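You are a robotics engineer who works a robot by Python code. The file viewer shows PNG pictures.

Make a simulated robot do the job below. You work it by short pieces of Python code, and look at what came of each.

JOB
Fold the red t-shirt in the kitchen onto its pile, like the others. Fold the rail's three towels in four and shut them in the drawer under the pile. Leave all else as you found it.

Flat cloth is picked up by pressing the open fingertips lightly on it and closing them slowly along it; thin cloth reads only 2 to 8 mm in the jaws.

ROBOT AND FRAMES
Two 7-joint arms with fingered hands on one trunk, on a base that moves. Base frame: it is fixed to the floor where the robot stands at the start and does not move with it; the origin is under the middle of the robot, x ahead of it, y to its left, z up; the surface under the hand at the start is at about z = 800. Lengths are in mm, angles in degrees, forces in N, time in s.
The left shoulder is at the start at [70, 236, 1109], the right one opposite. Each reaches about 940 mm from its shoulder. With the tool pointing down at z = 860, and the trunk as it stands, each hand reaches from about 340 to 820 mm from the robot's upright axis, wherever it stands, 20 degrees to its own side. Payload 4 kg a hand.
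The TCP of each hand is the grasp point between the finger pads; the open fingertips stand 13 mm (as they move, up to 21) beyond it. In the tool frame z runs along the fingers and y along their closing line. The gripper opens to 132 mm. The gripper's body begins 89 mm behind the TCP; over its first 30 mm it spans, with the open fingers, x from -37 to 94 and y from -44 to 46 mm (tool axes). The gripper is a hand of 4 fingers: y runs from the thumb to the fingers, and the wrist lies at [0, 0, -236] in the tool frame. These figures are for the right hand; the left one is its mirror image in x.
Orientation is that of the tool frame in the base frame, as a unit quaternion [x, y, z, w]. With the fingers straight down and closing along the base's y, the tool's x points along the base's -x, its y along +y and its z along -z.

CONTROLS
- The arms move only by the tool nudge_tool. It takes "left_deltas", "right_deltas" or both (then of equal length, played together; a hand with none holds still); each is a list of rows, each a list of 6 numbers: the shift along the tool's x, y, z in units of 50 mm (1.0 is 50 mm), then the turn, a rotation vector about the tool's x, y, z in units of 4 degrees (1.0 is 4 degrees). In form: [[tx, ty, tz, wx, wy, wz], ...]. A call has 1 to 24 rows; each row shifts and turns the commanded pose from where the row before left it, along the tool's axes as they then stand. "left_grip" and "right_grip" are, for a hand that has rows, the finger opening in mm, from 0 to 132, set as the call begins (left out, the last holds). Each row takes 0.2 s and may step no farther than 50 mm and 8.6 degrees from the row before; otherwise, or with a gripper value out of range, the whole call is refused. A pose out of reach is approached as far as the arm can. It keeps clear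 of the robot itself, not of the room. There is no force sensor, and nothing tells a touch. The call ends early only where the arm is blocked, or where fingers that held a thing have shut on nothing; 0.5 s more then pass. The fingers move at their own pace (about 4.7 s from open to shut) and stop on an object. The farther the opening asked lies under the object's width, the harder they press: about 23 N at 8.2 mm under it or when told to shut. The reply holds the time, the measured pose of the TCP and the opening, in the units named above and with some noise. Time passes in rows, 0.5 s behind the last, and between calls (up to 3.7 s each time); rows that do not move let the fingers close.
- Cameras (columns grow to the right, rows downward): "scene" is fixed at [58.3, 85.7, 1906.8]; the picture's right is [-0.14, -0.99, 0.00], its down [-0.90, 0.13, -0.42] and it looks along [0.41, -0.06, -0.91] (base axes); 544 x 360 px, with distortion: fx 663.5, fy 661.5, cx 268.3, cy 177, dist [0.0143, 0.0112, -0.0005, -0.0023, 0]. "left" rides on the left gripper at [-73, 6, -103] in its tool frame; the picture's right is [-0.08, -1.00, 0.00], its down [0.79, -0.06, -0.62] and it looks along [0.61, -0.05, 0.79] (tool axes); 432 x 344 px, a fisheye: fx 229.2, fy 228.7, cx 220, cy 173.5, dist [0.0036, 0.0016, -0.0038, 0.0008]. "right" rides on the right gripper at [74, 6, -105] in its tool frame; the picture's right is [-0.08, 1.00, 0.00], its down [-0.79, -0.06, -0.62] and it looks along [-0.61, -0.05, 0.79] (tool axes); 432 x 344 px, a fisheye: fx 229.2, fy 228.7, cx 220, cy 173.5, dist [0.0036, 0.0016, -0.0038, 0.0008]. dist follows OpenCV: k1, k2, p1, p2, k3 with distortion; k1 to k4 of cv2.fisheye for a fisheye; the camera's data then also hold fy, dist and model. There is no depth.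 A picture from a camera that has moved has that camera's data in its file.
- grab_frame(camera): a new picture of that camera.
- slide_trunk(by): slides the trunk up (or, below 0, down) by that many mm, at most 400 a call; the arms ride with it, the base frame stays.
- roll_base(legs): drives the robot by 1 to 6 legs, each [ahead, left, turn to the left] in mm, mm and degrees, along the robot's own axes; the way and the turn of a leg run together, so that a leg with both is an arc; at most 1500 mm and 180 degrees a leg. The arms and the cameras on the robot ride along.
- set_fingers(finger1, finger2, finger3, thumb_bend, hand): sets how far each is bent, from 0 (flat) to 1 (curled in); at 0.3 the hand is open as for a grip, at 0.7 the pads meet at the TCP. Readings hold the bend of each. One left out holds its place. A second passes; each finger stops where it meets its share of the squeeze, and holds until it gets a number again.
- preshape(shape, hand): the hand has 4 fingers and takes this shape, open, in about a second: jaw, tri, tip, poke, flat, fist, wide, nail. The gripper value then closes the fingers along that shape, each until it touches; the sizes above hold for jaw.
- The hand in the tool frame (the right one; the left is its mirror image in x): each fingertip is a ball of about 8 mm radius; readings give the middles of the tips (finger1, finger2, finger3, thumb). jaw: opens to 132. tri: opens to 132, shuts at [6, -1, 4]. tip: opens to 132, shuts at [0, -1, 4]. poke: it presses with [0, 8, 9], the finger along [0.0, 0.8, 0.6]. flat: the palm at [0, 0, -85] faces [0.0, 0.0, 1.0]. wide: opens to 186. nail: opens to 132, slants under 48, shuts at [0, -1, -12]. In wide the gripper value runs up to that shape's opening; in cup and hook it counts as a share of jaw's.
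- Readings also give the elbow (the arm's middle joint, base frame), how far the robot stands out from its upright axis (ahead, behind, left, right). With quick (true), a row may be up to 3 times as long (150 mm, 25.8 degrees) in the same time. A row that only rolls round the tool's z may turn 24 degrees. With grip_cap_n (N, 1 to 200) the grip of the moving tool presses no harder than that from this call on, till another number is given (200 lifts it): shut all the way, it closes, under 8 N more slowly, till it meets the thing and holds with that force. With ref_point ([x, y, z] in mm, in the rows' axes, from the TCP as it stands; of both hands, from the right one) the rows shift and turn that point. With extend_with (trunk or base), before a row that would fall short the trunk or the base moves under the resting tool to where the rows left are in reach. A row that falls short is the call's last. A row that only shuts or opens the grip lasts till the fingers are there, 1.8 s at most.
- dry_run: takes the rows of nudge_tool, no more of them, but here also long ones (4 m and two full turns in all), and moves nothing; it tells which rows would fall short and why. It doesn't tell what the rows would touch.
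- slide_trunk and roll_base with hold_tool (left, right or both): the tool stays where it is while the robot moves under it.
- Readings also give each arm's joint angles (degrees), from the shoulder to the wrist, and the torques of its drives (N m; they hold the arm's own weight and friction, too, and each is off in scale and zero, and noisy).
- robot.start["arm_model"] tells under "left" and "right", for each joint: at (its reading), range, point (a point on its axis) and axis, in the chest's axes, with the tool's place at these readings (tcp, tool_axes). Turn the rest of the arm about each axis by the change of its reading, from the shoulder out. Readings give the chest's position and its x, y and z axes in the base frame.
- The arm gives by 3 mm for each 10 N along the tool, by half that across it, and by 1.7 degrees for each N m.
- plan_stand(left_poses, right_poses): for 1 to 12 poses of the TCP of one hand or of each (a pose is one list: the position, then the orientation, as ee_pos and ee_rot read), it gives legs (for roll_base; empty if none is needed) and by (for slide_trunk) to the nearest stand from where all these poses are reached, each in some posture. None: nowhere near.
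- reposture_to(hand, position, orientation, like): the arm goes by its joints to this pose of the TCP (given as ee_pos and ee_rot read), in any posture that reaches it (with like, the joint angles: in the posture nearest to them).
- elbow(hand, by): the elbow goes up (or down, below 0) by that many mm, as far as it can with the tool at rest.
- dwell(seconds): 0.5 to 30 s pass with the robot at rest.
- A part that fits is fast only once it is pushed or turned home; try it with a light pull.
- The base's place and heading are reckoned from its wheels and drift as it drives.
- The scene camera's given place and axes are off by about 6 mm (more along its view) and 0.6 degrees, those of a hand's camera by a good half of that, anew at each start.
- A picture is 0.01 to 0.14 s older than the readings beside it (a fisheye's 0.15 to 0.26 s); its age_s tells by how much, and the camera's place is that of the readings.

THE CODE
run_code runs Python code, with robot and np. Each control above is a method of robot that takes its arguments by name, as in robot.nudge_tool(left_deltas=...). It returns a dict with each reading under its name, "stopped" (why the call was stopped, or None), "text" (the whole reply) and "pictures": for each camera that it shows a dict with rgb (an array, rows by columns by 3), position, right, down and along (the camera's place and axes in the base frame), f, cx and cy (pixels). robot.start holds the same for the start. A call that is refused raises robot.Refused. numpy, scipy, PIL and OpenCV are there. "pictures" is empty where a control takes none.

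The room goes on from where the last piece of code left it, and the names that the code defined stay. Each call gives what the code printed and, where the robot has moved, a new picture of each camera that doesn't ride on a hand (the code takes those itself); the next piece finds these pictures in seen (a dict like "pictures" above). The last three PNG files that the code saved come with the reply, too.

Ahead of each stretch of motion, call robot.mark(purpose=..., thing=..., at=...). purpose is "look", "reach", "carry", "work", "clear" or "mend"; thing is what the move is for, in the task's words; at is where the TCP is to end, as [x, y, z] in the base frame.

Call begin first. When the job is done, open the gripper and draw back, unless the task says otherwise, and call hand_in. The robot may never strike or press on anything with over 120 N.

Request:
begin()

```text
The code runs in /workdir/runs/start0.
t: 0.0
left_ee_pos: [540.8, 260.9, 965.9]
left_ee_rot: [0.002, 1.0, -0.004, -0.003]
left_width: 131.8
left_shape: jaw
left_bend: [0.3, 0.3, 0.3, 0.3]
left_fingertips: [[-23.4, 73.9, 4.5], [1.1, 74.1, 4.8], [23.1, 74.1, 5.3], [0.0, -76.8, 4.2]]
left_joint angles: [136.5, 35.5, -130.3, 98.4, -74.9, 34.8, -125.8]
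left_joint torques: [16.02, -6.29, 6.83, -4.9, -0.33, -0.2, 0.33]
left_elbow: [289.0, 418.1, 1310.1]
right_ee_pos: [502.0, -216.3, 1030.2]
right_ee_rot: [0.003, 1.0, -0.003, 0.003]
right_width: 131.8
right_shape: jaw
right_bend: [0.3, 0.3, 0.3, 0.3]
right_fingertips: [[23.1, 74.4, 4.5], [-0.3, 73.6, 4.7], [-22.2, 74.3, 5.1], [0.2, -75.1, 4.5]]
right_joint angles: [146.6, 31.1, -129.3, 104.1, -75.0, 43.0, 62.3]
right_joint torques: [13.34, -2.04, 7.76, -5.74, 0.08, 0.3, -0.43]
right_elbow: [257.1, -394.2, 1356.1]
trunk travel left (down, up): [-588.0, 352.0]
robot x, y, heading: [0.5, 3.2, -0.0]
stands out: [640.0, 290.0, 500.0, 480.0]
chest position: [3.7, 0.3, 1108.4]
chest axes: [[1.0, 0.0, -0.0035], [0.0, 1.0, -0.0002], [0.0035, 0.0002, 1.0]]
at 0 s; pictures: scene
```

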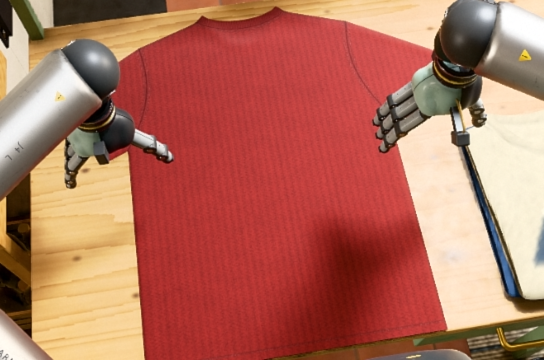

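```python
import numpy as np, cv2, json
from PIL import Image
print(robot.start.keys())
print(robot.start['arm_model'])
pics={}
for c in ['scene','left','right']:
    r=robot.grab_frame(camera=c)
    print(r['text'])
    p=r['pictures'][c]; pics[c]=p
    print({k:v for k,v in p.items() if k!='rgb'})
    Image.fromarray(p['rgb']).resize((p['rgb'].shape[1]*2,p['rgb'].shape[0]*2),Image.LANCZOS).save(f'{c}.png')
```

```text
dict_keys(['stopped', 'text', 't', 'left_ee_pos', 'left_ee_rot', 'left_width', 'left_shape', 'left_bend', 'left_fingertips', 'left_joint angles', 'left_joint torques', 'left_elbow', 'right_ee_pos', 'right_ee_rot', 'right_width', 'right_shape', 'right_bend', 'right_fingertips', 'right_joint angles', 'right_joint torques', 'right_elbow', 'trunk travel left (down, up)', 'robot x, y, heading', 'stands out', 'chest position', 'chest axes', 'pictures', 'arm_model'])
{'left': {'at': [136.5, 35.47, -130.33, 98.44, -74.87, 34.79, -125.82], 'range': [[-66.0, 170.0], [-23.0, 147.0], [-147.0, 147.0], [2.0, 144.0], [-84.0, 84.0], [-115.0, 115.0], [-172.0, 172.0]], 'point': [[66.2, 162.1, 0.5], [66.2, 235.3, 0.6], [124.4, 295.8, 62.3], [284.5, 417.3, 202.7], [497.0, 236.5, 162.3], [533.6, 262.2, 97.7], [533.7, 261.8, 42.7]], 'axis': [[0.0, -1.0, -0.0002], [-0.7278, -0.0001, 0.6858], [-0.5586, -0.5801, -0.5928], [0.2973, 0.5272, -0.796], [-0.6662, -0.4827, -0.5685], [-0.5826, 0.8127, -0.0072], [-0.0021, 0.0074, 1.0]], 'slides': [False, False, False, False, False, False, False], 'tcp': [534.1, 260.4, -138.6], 'tool_axes': [[-1.0, 0.0032, -0.0022], [0.0033, 1.0, -0.0074], [0.0021, -0.0074, -1.0]]}, 'right': {'at': [146.57, 31.09, -129.29, 104.07, -75.04, 43.02, 62.28], 'range': [[-66.0, 170.0], [-23.0, 147.0], [-147.0, 147.0], [2.0, 144.0], [-84.0, 84.0], [-115.0, 115.0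], [-172.0, 172.0]], 'point': [[66.2, -162.5, 0.5], [66.2, -235.7, 0.5], [115.1, -289.5, 75.1], [252.7, -394.4, 248.9], [444.2, -189.7, 218.4], [492.1, -215.3, 161.7], [492.7, -215.6, 106.7]], 'axis': [[0.0, -1.0, -0.0002], [0.8365, 0.0001, -0.548], [0.4692, -0.5166, 0.7162], [-0.4682, 0.5422, 0.6978], [0.6372, -0.34, 0.6917], [0.4706, 0.8824, 0.0002], [0.0115, -0.0059, -0.9999]], 'slides': [False, False, False, False, False, False, False], 'tcp': [494.8, -216.7, -74.6], 'tool_axes': [[-0.9999, 0.0061, -0.0116], [0.0062, 1.0, -0.0059], [0.0115, -0.0059, -0.9999]]}}
taken
{'position': array([  58.3,   85.7, 1906.8]), 'right': array([-0.1438, -0.9896,  0.    ]), 'down': array([-0.8994,  0.1307, -0.4171]), 'along': array([ 0.4128, -0.06  , -0.9089]), 'f': 663.5, 'cx': 268.3, 'cy': 177.0, 'fy': 661.5, 'dist': array([ 0.0143,  0.0112, -0.0005, -0.0023,  0.    ]), 'model': 'radial', 'age_s': 0.018}
taken
{'position': array([ 615.1,  266.2, 1069.1]), 'right': array([ 0.0734, -0.9973,  0.0079]), 'down': array([-0.7828, -0.0527,  0.62  ]), 'along': array([-0.6179, -0.0518, -0.7845]), 'f': 229.2, 'cx': 220.0, 'cy': 173.5, 'fy': 228.7, 'dist': array([ 0.0036,  0.0016, -0.0038,  0.0008]), 'model': 'fisheye', 'age_s': 0.216}
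taken
{'position': array([ 426.1, -209.4, 1134.2]), 'right': array([ 0.0843,  0.9964, -0.0061]), 'down': array([ 0.7809, -0.0622,  0.6216]), 'along': array([ 0.6189, -0.0573, -0.7833]), 'f': 229.2, 'cx': 220.0, 'cy': 173.5, 'fy': 228.7, 'dist': array([ 0.0036,  0.0016, -0.0038,  0.0008]), 'model': 'fisheye', 'age_s': 0.214}
at 0 s; pictures: scene.png, left.png, right.png
```

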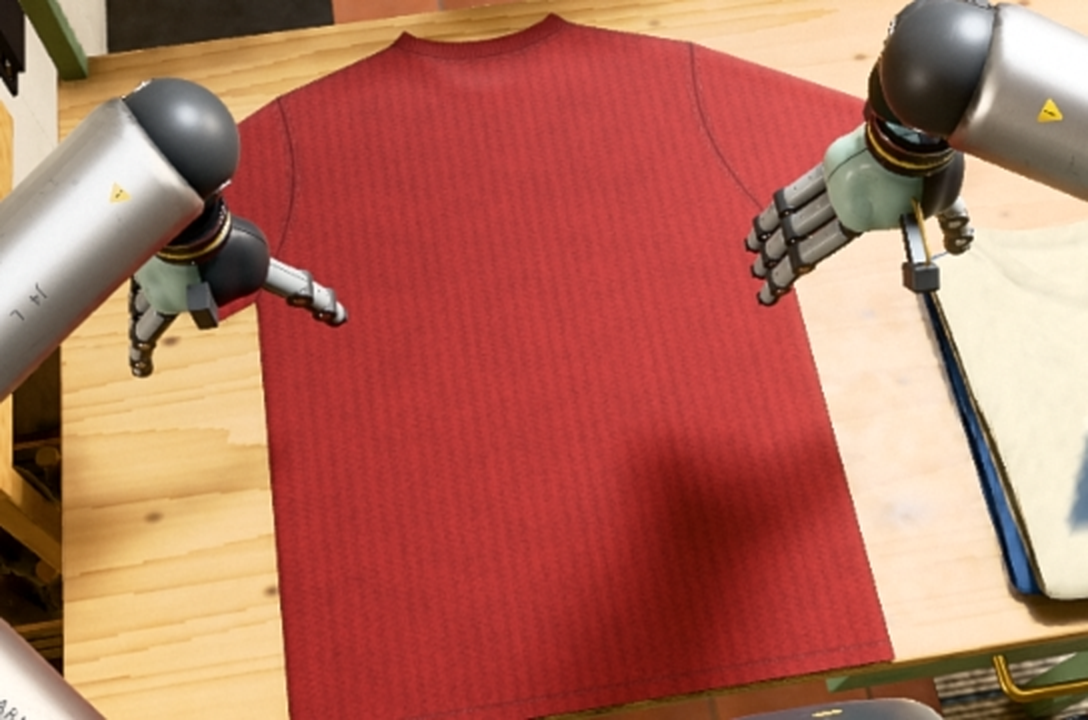

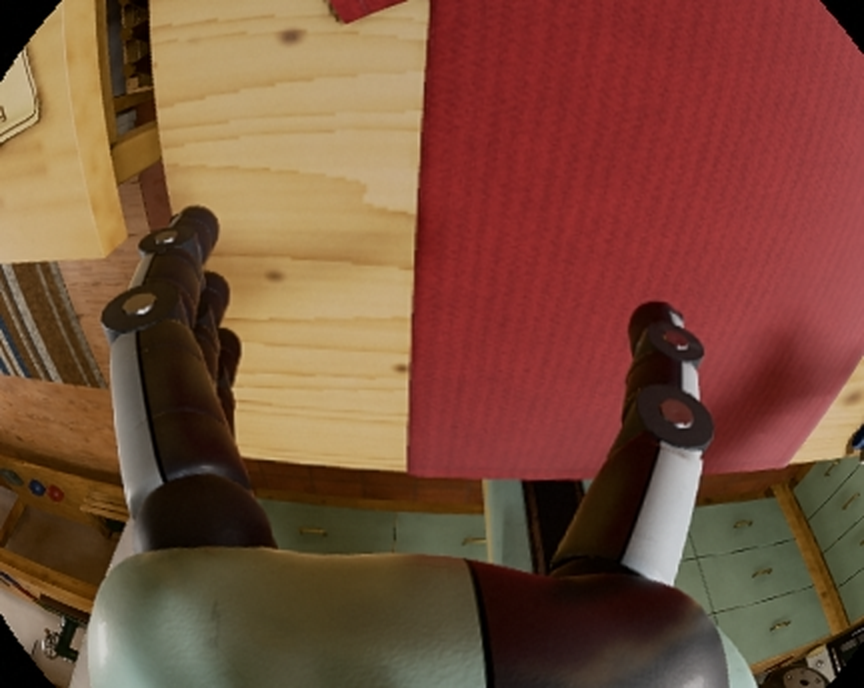

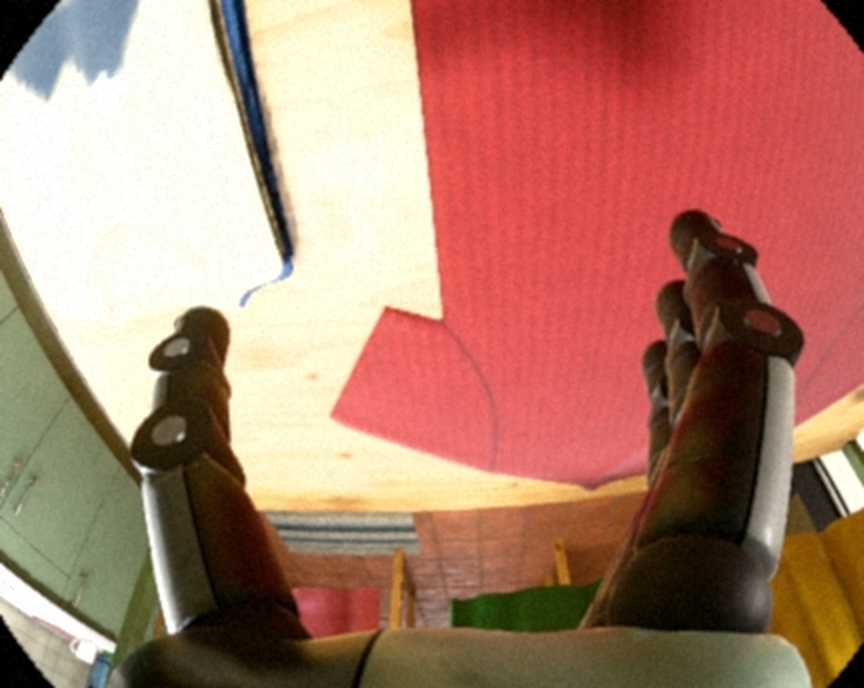

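```python
from scipy.spatial.transform import Rotation as Rot
def Kof(p): return np.array([[p['f'],0,p['cx']],[0,p['fy'],p['cy']],[0,0,1.]])
def Rof(p): return np.array([p['right'],p['down'],p['along']]).T
def rays(p,uv):
    uv=np.array(uv,float).reshape(-1,1,2)
    if p['model']=='fisheye':
        x=(uv[:,0,0]-p['cx'])/p['f']; y=(uv[:,0,1]-p['cy'])/p['fy']
        td=np.hypot(x,y); th=td.copy(); k=p['dist']
        for _ in range(10):
            th=td/(1+k[0]*th**2+k[1]*th**4+k[2]*th**6+k[3]*th**8)
        s=np.sin(th)/np.maximum(td,1e-9)
        d=np.stack([x*s,y*s,np.cos(th)],1)
    else:
        n=cv2.undistortPoints(uv,Kof(p),np.array(p['dist'])).reshape(-1,2)
        d=np.c_[n,np.ones(len(n))]
    d=d@Rof(p).T
    return d/np.linalg.norm(d,axis=1,keepdims=True)
def onz(p,uv,z):
    d=rays(p,uv); o=np.array(p['position'])
    return o+d*((z-o[2])/d[:,2])[:,None]
def proj(p,P):
    P=np.array(P,float).reshape(-1,3)
    c=(P-np.array(p['position']))@Rof(p)
    if p['model']=='fisheye':
        r=np.hypot(c[:,0],c[:,1]); th=np.arctan2(r,c[:,2]); k=p['dist']
        td=th*(1+k[0]*th**2+k[1]*th**4+k[2]*th**6+k[3]*th**8)
        s=td/np.maximum(r,1e-9)
        return np.stack([p['cx']+p['f']*c[:,0]*s,p['cy']+p['fy']*c[:,1]*s],1)
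    x=c[:,0]/c[:,2]; y=c[:,1]/c[:,2]; k1,k2,p1,p2,k3=p['dist']
    r2=x*x+y*y; f=1+k1*r2+k2*r2**2+k3*r2**3
    xd=x*f+2*p1*x*y+p2*(r2+2*x*x); yd=y*f+p1*(r2+2*y*y)+2*p2*x*y
    uv=np.stack([p['cx']+p['f']*xd,p['cy']+p['fy']*yd],1)
    uv[c[:,2]<=0]=-1e4
    return uv
def tri(ps,uvs):
    A=np.zeros((3,3));b=np.zeros(3); L=[]
    for p,uv in zip(ps,uvs):
        d=rays(p,[uv])[0]; M=np.eye(3)-np.outer(d,d); A+=M; b+=M@np.array(p['position']); L.append((M,np.array(p['position'])))
    X=np.linalg.solve(A,b)
    return X.round(1),[round(float(np.linalg.norm(M@(X-o))),1) for M,o in L]
def topview(p,z,xr,yr,s=1.0,grid=100,name=None,marks=None):
    # image up = +x, image left = +y
    H=int((xr[1]-xr[0])*s);W=int((yr[1]-yr[0])*s)
    X=xr[1]-(np.arange(H)+.5)/s; Y=yr[1]-(np.arange(W)+.5)/s
    XX,YY=np.meshgrid(X,Y,indexing='ij')
    uv=proj(p,np.stack([XX.ravel(),YY.ravel(),np.full(XX.size,z)],1)).reshape(H,W,2).astype(np.float32)
    im=cv2.remap(p['rgb'],uv[...,0],uv[...,1],cv2.INTER_CUBIC)
    im=np.ascontiguousarray(im)
    if grid:
        ov=im.copy()
        for x in range(int(np.ceil(xr[0]/grid))*grid,int(xr[1])+1,grid):
            v=int((xr[1]-x)*s); cv2.line(ov,(0,v),(W,v),(0,255,255),1)
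        for y in range(int(np.ceil(yr[0]/grid))*grid,int(yr[1])+1,grid):
            u=int((yr[1]-y)*s); cv2.line(ov,(u,0),(u,H),(0,255,255),1)
        im=cv2.addWeighted(ov,.35,im,.65,0)
        for x in range(int(np.ceil(xr[0]/grid))*grid,int(xr[1])+1,grid):
            v=int((xr[1]-x)*s); cv2.putText(im,str(x),(2,v-2),0,.42,(0,0,0),3);cv2.putText(im,str(x),(2,v-2),0,.42,(255,255,255),1)
        for y in range(int(np.ceil(yr[0]/grid))*grid,int(yr[1])+1,grid):
            u=int((yr[1]-y)*s); cv2.putText(im,str(y),(u+2,12),0,.42,(0,0,0),3);cv2.putText(im,str(y),(u+2,12),0,.42,(255,255,255),1)
    if marks is not None:
        for m in marks: cv2.circle(im,(int((yr[1]-m[1])*s),int((xr[1]-m[0])*s)),4,(0,255,0),1)
    if name: Image.fromarray(im).save(name)
    return im
def save(p,name,k=2,crop=None,gamma=1):
    a=p['rgb']
    if crop: a=a[crop[1]:crop[3],crop[0]:crop[2]]
    if gamma!=1: a=(255*(a/255.)**gamma).astype(np.uint8)
    Image.fromarray(a).resize((int(a.shape[1]*k),int(a.shape[0]*k)),Image.BICUBIC).save(name)
def persp(p,fwd,up=(0,0,1),f=500,W=900,H=700,name=None,gamma=1):
    fwd=np.array(fwd,float);fwd/=np.linalg.norm(fwd); r=np.cross(fwd,up); r/=np.linalg.norm(r); d=np.cross(fwd,r)
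    u,v=np.meshgrid(np.arange(W)-W/2,np.arange(H)-H/2)
    D=fwd[None]*f+u.ravel()[:,None]*r+v.ravel()[:,None]*d
    uv=proj(p,np.array(p['position'])+D).reshape(H,W,2).astype(np.float32)
    im=cv2.remap(p['rgb'],uv[...,0],uv[...,1],cv2.INTER_CUBIC)
    if gamma!=1: im=(255*(im/255.)**gamma).astype(np.uint8)
    if name: Image.fromarray(im).save(name)
    return dict(rgb=im,position=p['position'],right=r,down=d,along=fwd,f=f,fy=f,cx=W/2,cy=H/2,dist=np.zeros(5),model='radial')
def grab(c): return robot.grab_frame(camera=c)['pictures'][c]
def grabavg(c,n=4):
    ps=[grab(c) for _ in range(n)]
    p=dict(ps[-1]); p['rgb']=np.mean([q['rgb'].astype(float) for q in ps],0).round().astype(np.uint8)
    return p
P0={c:pics[c] for c in pics}
topview(P0['scene'],800,(150,1050),(-750,650),0.8,name='a.png')
topview(P0['right'],800,(150,1050),(-750,650),0.8,name='b.png')
topview(P0['left'],800,(150,1050),(-750,650),0.8,name='c.png')
```

```text
at 0 s; pictures: a.png, b.png, c.png
```

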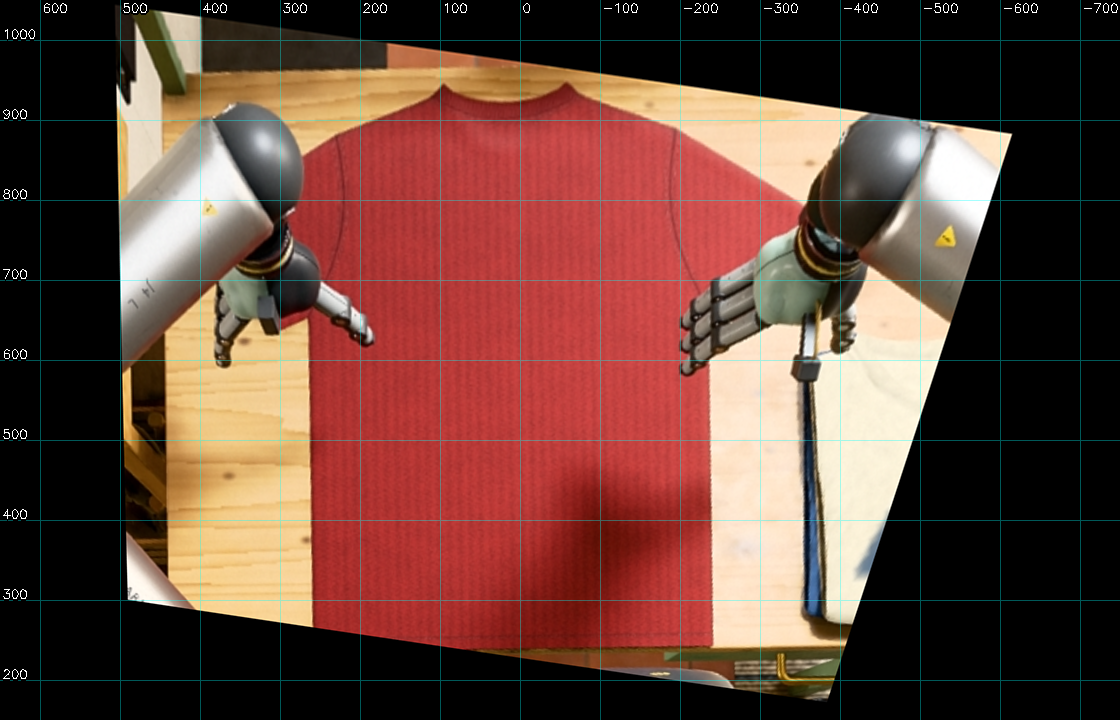

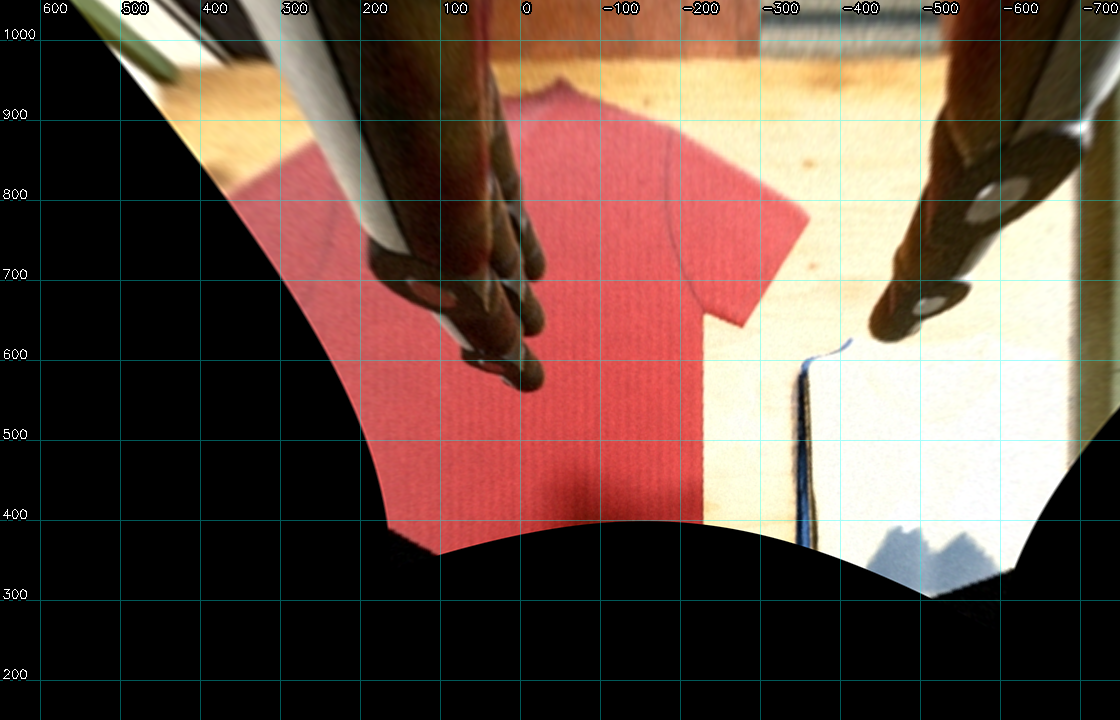

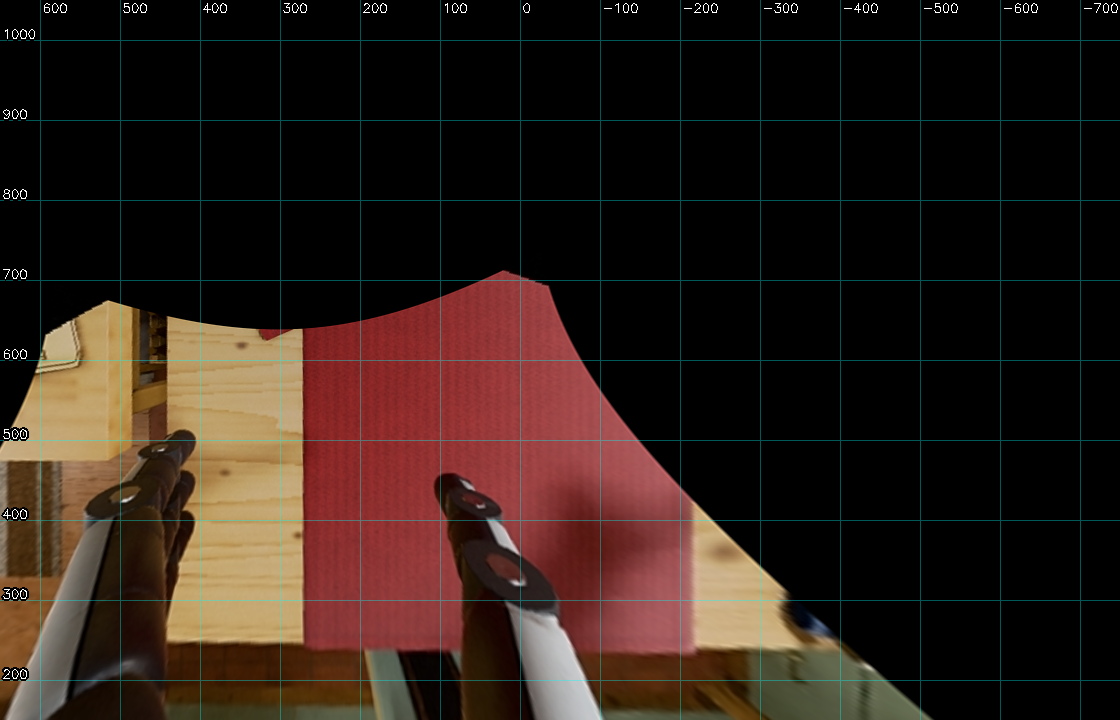

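```python
pr=grabavg('right',8); pl=grabavg('left',8); ps=grabavg('scene',6)
P0=dict(right=pr,left=pl,scene=ps)
vr=persp(pr,(1,0,-0.45),f=420,W=1200,H=800,name='a.png')
vl=persp(pl,(-1,0,-0.6),f=380,W=1200,H=800,name='b.png',gamma=0.7)
topview(pr,820,(250,700),(-750,-250),2,name='c.png',grid=50)
```

```text
at 0 s; pictures: a.png, b.png, c.png
```

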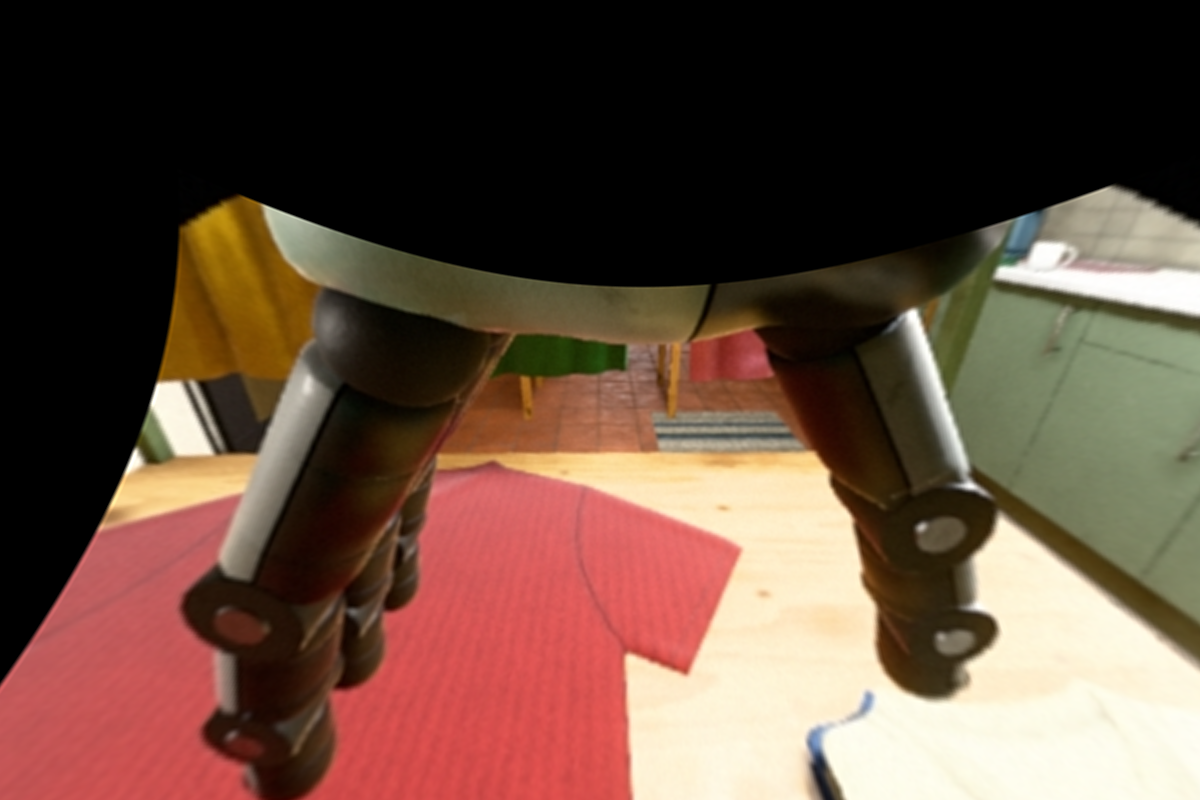

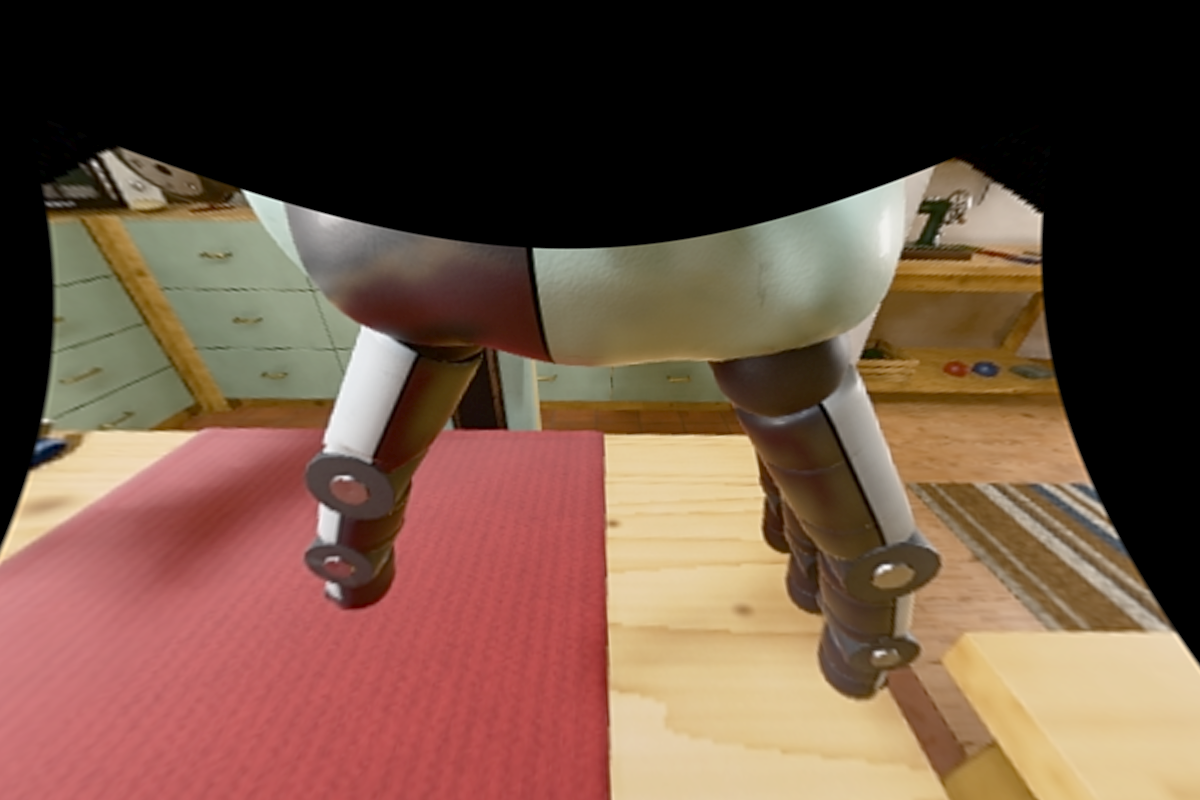

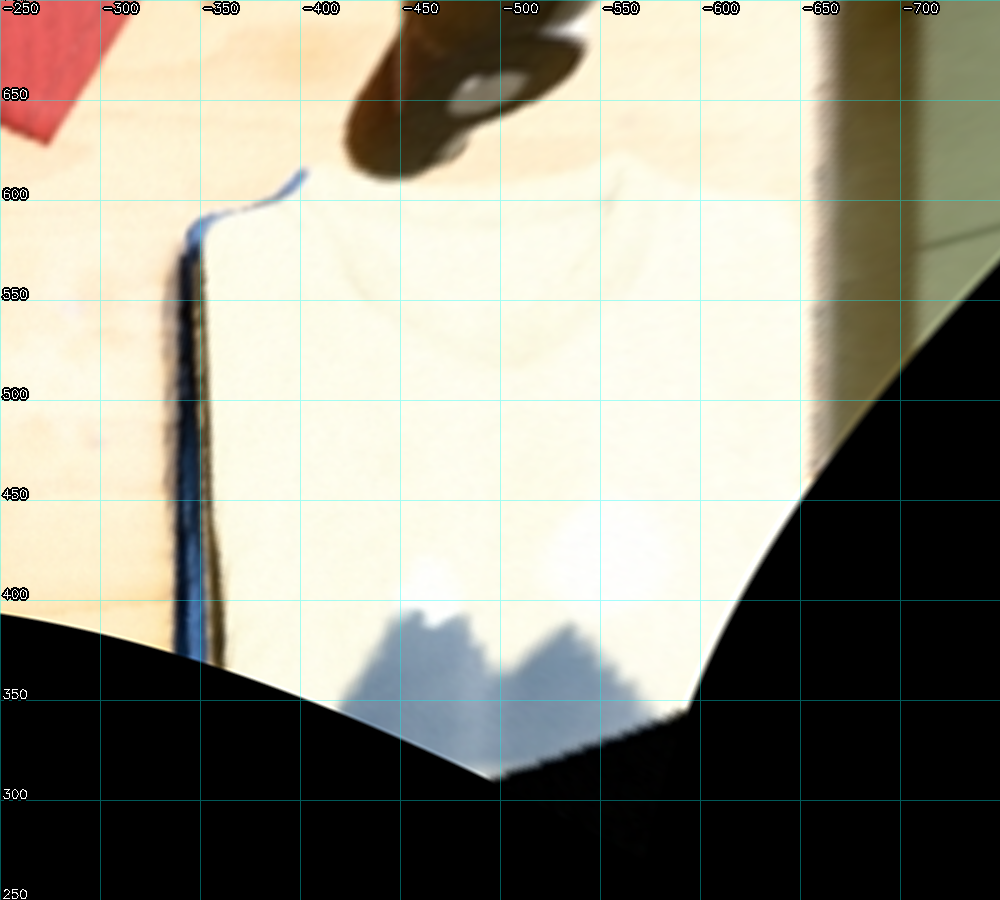

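```python
from scipy.optimize import least_squares
from scipy.spatial.transform import Slerp
AM=robot.start['arm_model']
S=dict(robot.start)
def rotm(a,t):
    a=np.array(a,float);a/=np.linalg.norm(a);K=np.array([[0,-a[2],a[1]],[a[2],0,-a[0]],[-a[1],a[0],0]])
    return np.eye(3)+np.sin(t)*K+(1-np.cos(t))*K@K
def fk(h,q,full=False):
    m=AM[h];R=np.eye(3);t=np.zeros(3);pts=[]
    for i in range(7):
        p=np.array(m['point'][i]);pts.append(R@p+t)
        Ri=rotm(m['axis'][i],np.radians(q[i]-m['at'][i]))
        t=R@(p-Ri@p)+t;R=R@Ri
    P=R@np.array(m['tcp'])+t;A=R@np.array(m['tool_axes']).T
    return (P,A,pts) if full else (P,A)
for h in AM:
    q=np.array(AM[h]['at']);q[3]=2
    P,A,pts=fk(h,q,True);print(h,np.linalg.norm(pts[5]-pts[1]))
def tool(z,y):
    z=np.array(z,float);z/=np.linalg.norm(z);y=np.array(y,float);y=y-z*(y@z);y/=np.linalg.norm(y)
    return np.array([np.cross(y,z),y,z]).T
def down(yaw):  # yaw: direction thumb->fingers in base, degrees
    return tool((0,0,-1),(np.cos(np.radians(yaw)),np.sin(np.radians(yaw)),0))
def pose(p,R): return list(map(float,p))+list(map(float,Rot.from_matrix(R).as_quat()))
for F,N in [((790,350),(280,240)),((760,350),(320,240)),((700,300),(320,240))]:
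    L=[pose((*F,815),down(90)),pose((F[0],314-F[1],830),tool((.4,-.2,-1),(0,1,0)))]
    Rr=[pose((*N,815),down(90)),pose((N[0],314-N[1],830),down(90))]
    r=robot.plan_stand(left_poses=L,right_poses=Rr);print(F,N,r['text'])
print(r.keys())
```

```text
left 653.3957604970509
right 653.252355877706
(790, 350) (280, 240) legs: [[225.0, 75.0, 0.0]]
by: 200.0
(760, 350) (320, 240) legs: [[225.0, 75.0, 0.0]]
by: 200.0
(700, 300) (320, 240) legs: [[75.0, 75.0, 0.0]]
by: 0.0
dict_keys(['stopped', 'text', 'legs', 'by', 'pictures'])
at 0 s; pictures: scene
```

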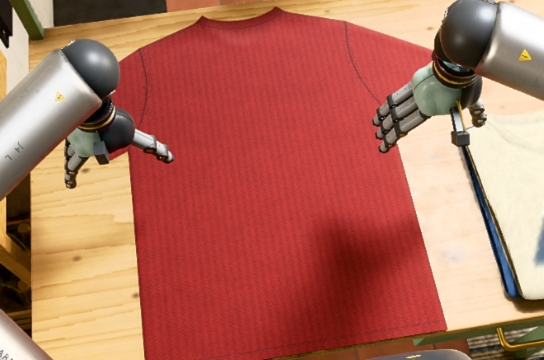

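```python
def cur(h): return np.array(S[h+'_ee_pos'],float),Rot.from_quat(S[h+'_ee_rot']).as_matrix()
def rows_from(P,R,poses):
    rows=[]
    for p,r in poses:
        d=R.T@(np.array(p,float)-P)/50; w=np.degrees(Rot.from_matrix(R.T@r).as_rotvec())/4
        rows.append([float(x) for x in np.r_[d,w]]); P=np.array(p,float);R=r
    return rows
P,R=cur('right')
ps_=[((400,-100,815),down(90))]+[((x,0,815),down(90)) for x in range(300,-101,-25)]
r=robot.dry_run(right_deltas=rows_from(P,R,ps_));print(r['text']);print(r.keys())
print(onz(P0['scene'],[(478,359),(425,351),(372,359)],300))
print(onz(P0['scene'],[(478,359),(425,351),(372,359)],400))
save(P0['left'],'a.png',5,(150,210,380,330),0.6)
save(P0['scene'],'b.png',5,(330,290,544,360),0.8)
```

```text
right hand would fall short: row 5, 6, 7, 8, 9, 10, 11, 12, 13, 14, 15, 16, 17, 18 (row 5: the arm would meet the robot's body; short by 14.0 mm and 0.0 degrees; no clear posture reaches the last pose from here; it does with the base 141.0 mm ahead and 141.0 to the left; with extend_with the robot looks for a place from which the rows are in reach)
right fingertips at the last pose, as now bent (base frame): [[-124.0, 74.0, 811.0], [-101.0, 74.0, 811.0], [-78.0, 74.0, 811.0], [-101.0, -75.0, 812.0]]
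dict_keys(['stopped', 'text', 'right hand would fall short', 'right fingertips at the last pose, as now bent (base frame)', 'pictures'])
[[ 246.81870446 -443.13797325  300.        ]
 [ 282.82535265 -323.64708005  300.        ]
 [ 282.67920297 -195.06692604  300.        ]]
[[ 235.08614879 -410.22547803  400.        ]
 [ 268.85190526 -298.1711602   400.        ]
 [ 268.71485128 -177.59325626  400.        ]]
at 0 s; pictures: scene, a.png, b.png
```

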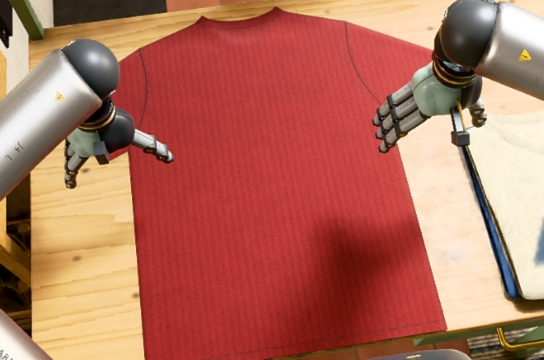

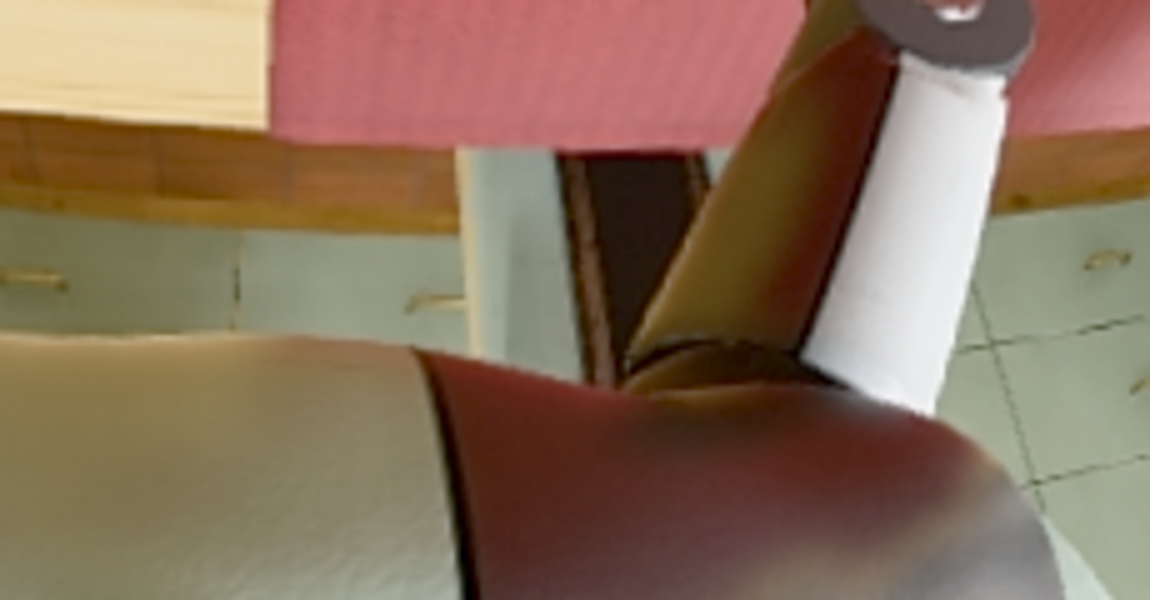

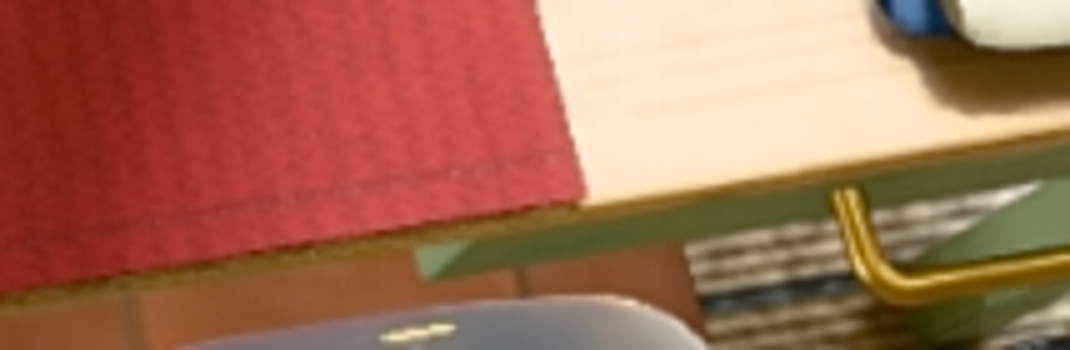

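```python
def onplane(p,uv,ax,val):
    d=rays(p,uv); o=np.array(p['position'])
    return (o+d*((val-o[ax])/d[:,ax])[:,None]).round(0)
print(onplane(P0['left'],[(150+635/5,210+160/5),(150+655/5,210+280/5)],1,0))
for x in (-100,-50,0,50): print(x,onplane(P0['left'],[(150+470/5,210+160/5),(150+560/5,210+160/5),(150+705/5,210+160/5)],0,x))
# shirt outline
sc=P0['scene']
pts={'collarL':(404,32),'collarR':(552,13),'shL':(277,97),'shR':(690,42),'hemR':(892,660),'sideL1':(259,300),'sideL2':(289,715),'sideR1':(797,290),'slvLlow':(220,321),'tabFL':(62,60),'pileNL':(1020,592)}
for k,v in pts.items(): print(k,onz(sc,[(v[0]/2-.25,v[1]/2-.25)],802).round(0))
pts={'slvRtip':(330,415),'slvRlow':(387,307),'pitR':(442,319),'shR':(492,471),'collarR':(592,490)}
for k,v in pts.items(): print(k,onz(P0['right'],[(v[0]/2-.25,v[1]/2-.25)],802).round(0))
pts={'hemL':(409,476),'hemR':(790,465),'slvLlow':(346,24),'knot1':(291,37),'knot2':(274,276),'knot3':(402,369)}
for k,v in pts.items(): print(k,onz(P0['left'],[(v[0]/2-.25,v[1]/2-.25)],802).round(0))
h=lambda v:(v[0]/2-.25,v[1]/2-.25)
print(tri([sc,P0['left']],[h((153,517)),h((274,276))]),tri([sc,P0['left']],[h((271,591)),h((402,369))]),tri([sc,P0['left']],[h((170,341)),h((291,37))]))
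print(tri([sc,P0['right']],[h((690,42)),h((492,471))]),tri([sc,P0['right']],[h((552,13)),h((592,490))]))
print(tri([sc,P0['left']],[h((892,660)),h((790,465))]))
```

```text
[[-68.   0. 595.]
 [-75.   0. 695.]]
-100 [[-100.  118.  573.]
 [-100.   48.  572.]
 [-100.  -71.  574.]]
-50 [[-50. 129. 608.]
 [-50.  63. 607.]
 [-50. -48. 609.]]
0 [[  0. 139. 642.]
 [  0.  79. 642.]
 [  0. -24. 643.]]
50 [[ 50. 149. 677.]
 [ 50.  94. 677.]
 [ 50.  -0. 678.]]
collarL [[942.  95. 802.]]
collarR [[945. -59. 802.]]
shL [[880. 230. 802.]]
shR [[ 888. -194.  802.]]
hemR [[ 241. -238.  802.]]
sideL1 [[653. 261. 802.]]
sideL2 [[269. 258. 802.]]
sideR1 [[ 591. -238.  802.]]
slvLlow [[636. 298. 802.]]
tabFL [[956. 442. 802.]]
pileNL [[ 282. -360.  802.]]
slvRtip [[ 772. -361.  802.]]
slvRlow [[ 640. -276.  802.]]
pitR [[ 657. -230.  802.]]
shR [[ 886. -187.  802.]]
collarR [[950. -51. 802.]]
hemL [[241. 268. 802.]]
hemR [[ 239. -223.  802.]]
slvLlow [[624. 316. 802.]]
knot1 [[618. 347. 802.]]
knot2 [[460. 368. 802.]]
knot3 [[382. 277. 802.]]
(array([456.8, 367.5, 796.5]), [2.5, 2.5]) (array([375.9, 272.6, 794.4]), [4.5, 4.5]) (array([617.3, 342.9, 811.8]), [1.1, 1.1])
(array([ 881.8, -189.8,  807. ]), [2.9, 2.9]) (array([935. , -56.5, 812.5]), [1.4, 1.4])
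(array([ 237.7, -234.3,  800. ]), [5.8, 5.8])
at 0 s; pictures: none, as the robot has not moved
```

```python
def tilt(R,ax,deg): return rotm(ax,np.radians(deg))@R
X,Y,Z=np.eye(3)
import time
t0=time.time()
for xr in (100,140,180,220):
    for yr in (235,150,60):
        out=[]
        for yaw in (90,-90):
            r=robot.plan_stand(right_poses=[pose((xr,yr,818),down(yaw))])
            out.append((r['legs'],r['by']))
        print(xr,yr,out)
print(time.time()-t0)
```

```text
100 235 [([[-150.0, 75.0, 0.0]], 0.0), ([[-150.0, 75.0, 0.0]], 0.0)]
100 150 [([], 200.0), ([], 200.0)]
100 60 [([], 200.0), ([], 200.0)]
140 235 [([[-75.0, 75.0, 0.0]], 100.0), ([[-75.0, 75.0, 0.0]], 0.0)]
140 150 [([], 200.0), ([[-75.0, 0.0, 0.0]], 0.0)]
140 60 [([], 200.0), ([[-75.0, 0.0, 0.0]], 0.0)]
180 235 [([[0.0, 0.0, 15.0]], 0.0), ([[0.0, 0.0, 15.0]], 0.0)]
180 150 [([[-75.0, 0.0, 0.0]], 0.0), ([[-75.0, 0.0, 0.0]], 0.0)]
180 60 [([[-75.0, 0.0, 0.0]], 0.0), ([[-75.0, 0.0, 0.0]], 0.0)]
220 235 [([[0.0, 0.0, 15.0]], 0.0), ([[0.0, 75.0, 0.0]], 0.0)]
220 150 [([], 100.0), ([], 0.0)]
220 60 [([], 100.0), ([], 0.0)]
2.7483437061309814
at 0 s; pictures: scene
```

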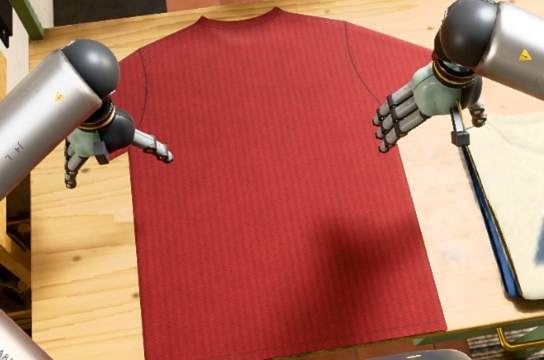

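```python
def rel(b,p,R):
    Rb=rotm(Z,np.radians(b[2])); return pose(Rb.T@(np.array(p,float)-np.array([b[0],b[1],0])),Rb.T@R)
def okstand(b,L=None,Rr=None):
    kw={}
    if L: kw['left_poses']=[rel(b,*x) for x in L]
    if Rr: kw['right_poses']=[rel(b,*x) for x in Rr]
    r=robot.plan_stand(**kw)
    return (r['by'] if r.get('legs')==[] else None)
print(onz(sc,[(513,357),(544,328)],0),onz(sc,[(544,328)],400))
F=(765,345);N=(290,228)
L=[((*F,818),down(90)),((F[0],157,985),tilt(tilt(down(90),X,20),Y,-20)),((F[0],314-F[1],835),tilt(tilt(down(90),X,35),Y,-30))]
Rr=[((*N,818),down(90)),((N[0],157,880),tilt(tilt(down(90),X,20),Y,10)),((N[0],314-N[1],830),tilt(tilt(down(90),X,45),Y,15))]
print(L[2][1][:,2],Rr[2][1][:,2])
for hd in (0,-10,-20):
    for bx in (50,80,110,140):
        print(hd,bx,[(by,okstand((bx,by,hd),L,None),okstand((bx,by,hd),None,Rr)) for by in (0,40,80,120)])
```

```text
[[ 273.40563903 -640.56531437    0.        ]
 [ 339.38253024 -752.30254369    0.        ]] [[ 280.41829062 -576.51010742  400.        ]]
[ 0.40957602  0.57357644 -0.70940648] [-0.1830127   0.70710678 -0.6830127 ]
0 50 [(0, None, None), (40, None, None), (80, None, 100.0), (120, None, 100.0)]
0 80 [(0, None, None), (40, None, None), (80, None, None), (120, None, None)]
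0 110 [(0, None, None), (40, None, None), (80, None, 200.0), (120, None, 200.0)]
0 140 [(0, None, None), (40, None, None), (80, None, 200.0), (120, None, 200.0)]
-10 50 [(0, None, None), (40, None, None), (80, None, None), (120, None, 100.0)]
-10 80 [(0, None, None), (40, None, None), (80, None, None), (120, None, None)]
-10 110 [(0, None, None), (40, None, None), (80, None, 200.0), (120, None, 200.0)]
-10 140 [(0, None, None), (40, None, None), (80, None, 200.0), (120, None, 200.0)]
-20 50 [(0, None, None), (40, None, None), (80, None, None), (120, None, None)]
-20 80 [(0, 0.0, None), (40, None, None), (80, None, None), (120, None, 200.0)]
-20 110 [(0, 0.0, None), (40, None, None), (80, None, None), (120, None, 200.0)]
-20 140 [(0, 0.0, None), (40, 0.0, None), (80, None, 300.0), (120, None, 200.0)]
at 0 s; pictures: scene
```

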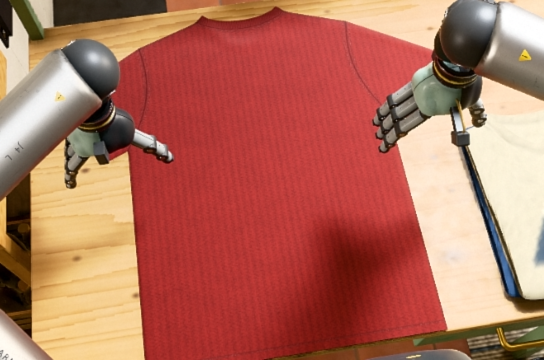

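```python
def chest(b=None,T=0):
    if b is None: return np.array(S['chest position'],float),np.array(S['chest axes'],float).T
    Rb=rotm(Z,np.radians(b[2])); return np.array([b[0],b[1],1108.4+T])+Rb@np.array([3.5,0,0]),Rb
def ik(h,p,R,q0,ch,wq=0.02,qpref=None):
    pc=ch[1].T@(np.array(p,float)-ch[0]);Rc=ch[1].T@R
    lo,hi=np.array(AM[h]['range']).T
    q0=np.clip(q0,lo+1,hi-1); qp=q0 if qpref is None else qpref
    def f(q):
        P,A=fk(h,q); return np.r_[P-pc,np.degrees(Rot.from_matrix(A.T@Rc).as_rotvec())*3,wq*(q-qp)]
    s=least_squares(f,q0,bounds=(lo,hi),max_nfev=60)
    return s.x,np.linalg.norm(s.fun[:6])
F=(765,345);N=(290,228)
L=[((*F,818),down(90)),((F[0],157,985),tilt(tilt(down(90),X,10),Y,-25)),((F[0],314-F[1],835),tilt(tilt(down(90),X,10),Y,-45))]
Rr=[((*N,818),down(90)),((N[0],157,880),tilt(tilt(down(90),X,20),Y,10)),((N[0],314-N[1],830),tilt(tilt(down(90),X,45),Y,15))]
for hd in (0,-10):
    for bx in (110,140,170,200):
        print(hd,bx,[(by,[okstand((bx,by,hd),[l],None) for l in L],okstand((bx,by,hd),None,Rr)) for by in (40,60,80)])
for h_,PP in (('left',L),('right',Rr)):
    q=np.array(S[h_+'_joint angles'])
    for p,R in PP:
        q,e=ik(h_,p,R,q,chest((150,70,0),200));print(h_,q.round(0),round(e,1),fk(h_,q,True)[2][3].round(0))
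```

```text
0 110 [(40, [None, 0.0, None], None), (60, [None, 0.0, None], None), (80, [None, 0.0, None], 200.0)]
0 140 [(40, [0.0, 0.0, 100.0], None), (60, [0.0, 0.0, None], 200.0), (80, [0.0, 0.0, None], 200.0)]
0 170 [(40, [0.0, 0.0, 0.0], None), (60, [0.0, 0.0, 100.0], None), (80, [0.0, 0.0, 100.0], None)]
0 200 [(40, [0.0, 0.0, 0.0], 300.0), (60, [0.0, 0.0, 0.0], 300.0), (80, [0.0, 0.0, 0.0], 300.0)]
-10 110 [(40, [0.0, 0.0, 0.0], None), (60, [0.0, 0.0, 0.0], None), (80, [0.0, 0.0, 0.0], 200.0)]
-10 140 [(40, [0.0, 0.0, 0.0], None), (60, [0.0, 0.0, 0.0], None), (80, [0.0, 0.0, 0.0], 200.0)]
-10 170 [(40, [0.0, 0.0, 0.0], None), (60, [0.0, 0.0, 0.0], 300.0), (80, [0.0, 0.0, 0.0], 300.0)]
-10 200 [(40, [0.0, 0.0, 0.0], None), (60, [0.0, 0.0, 0.0], 300.0), (80, [0.0, 0.0, 0.0], 300.0)]
left [  93.   24. -137.   68.  -47.   18. -130.] 0.0 [393. 358.  -7.]
left [ 110.    8. -126.   95.  -64.   -8.  -92.] 0.0 [398. 257. 105.]
left [  77.  -23. -127.   55.  -65.  -38.  -89.] 0.0 [365.  76. -85.]
right [  60.  -23. -110.  100.  -84.  -28.  125.] 9.8 [ 329.  -73. -161.]
right [  62.    5. -103.  131.  -72.  -34.  119.] 0.0 [ 372. -236. -168.]
right [  42.   50. -109.  131.  -20.  -22.   48.] 0.0 [ 225. -481. -190.]
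at 0 s; pictures: scene
```

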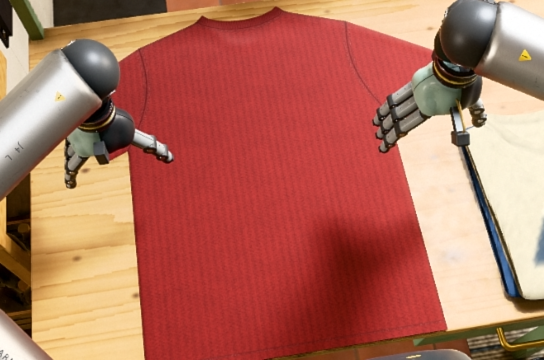

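```python
for hd in (0,10,20):
    for bx in (160,190,220):
        print(hd,bx,[(by,okstand((bx,by,hd),L,Rr),okstand((bx,by,hd),None,Rr)) for by in (15,30,45,60)])
print('swapped')
L2=[((*N,818),down(90)),((N[0],157,880),tilt(tilt(down(90),X,20),Y,10)),((N[0],314-N[1],830),tilt(tilt(down(90),X,40),Y,15))]
R2=[((*F,818),down(90)),((F[0],157,985),tilt(tilt(down(90),X,20),Y,-15)),((F[0],314-F[1],835),tilt(tilt(down(90),X,45),Y,-10))]
for hd in (20,30,40):
    for bx in (130,160,190):
        print(hd,bx,[(by,okstand((bx,by,hd),L2,R2),okstand((bx,by,hd),L2,None),okstand((bx,by,hd),None,R2)) for by in (30,60,90)])
save(P0['scene'],'b.png',10,(470,300,544,360),0.8)
```

```text
0 160 [(15, None, None), (30, None, None), (45, None, None), (60, None, None)]
0 190 [(15, None, None), (30, None, None), (45, None, 300.0), (60, None, 300.0)]
0 220 [(15, None, None), (30, None, None), (45, None, 300.0), (60, None, 300.0)]
10 160 [(15, None, None), (30, None, 200.0), (45, None, None), (60, None, None)]
10 190 [(15, None, None), (30, None, 300.0), (45, None, 300.0), (60, None, 300.0)]
10 220 [(15, None, None), (30, None, 300.0), (45, None, 300.0), (60, None, 300.0)]
20 160 [(15, None, 200.0), (30, None, 200.0), (45, None, 300.0), (60, None, 300.0)]
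20 190 [(15, None, 300.0), (30, None, 300.0), (45, None, 300.0), (60, None, 300.0)]
20 220 [(15, None, 300.0), (30, None, 300.0), (45, None, 300.0), (60, None, 300.0)]
swapped
20 130 [(30, None, None, None), (60, None, None, None), (90, None, None, None)]
20 160 [(30, None, None, None), (60, None, None, None), (90, None, None, None)]
20 190 [(30, None, None, None), (60, None, None, None), (90, None, None, None)]
30 130 [(30, None, None, None), (60, None, None, None), (90, None, None, None)]
30 160 [(30, None, None, None), (60, None, None, None), (90, None, None, None)]
30 190 [(30, None, None, None), (60, None, None, None), (90, None, None, None)]
40 130 [(30, None, None, None), (60, None, None, None), (90, None, None, None)]
40 160 [(30, None, None, None), (60, None, None, None), (90, None, None, 0.0)]
40 190 [(30, None, None, None), (60, None, None, 0.0), (90, None, None, 0.0)]
at 0 s; pictures: scene, b.png
```

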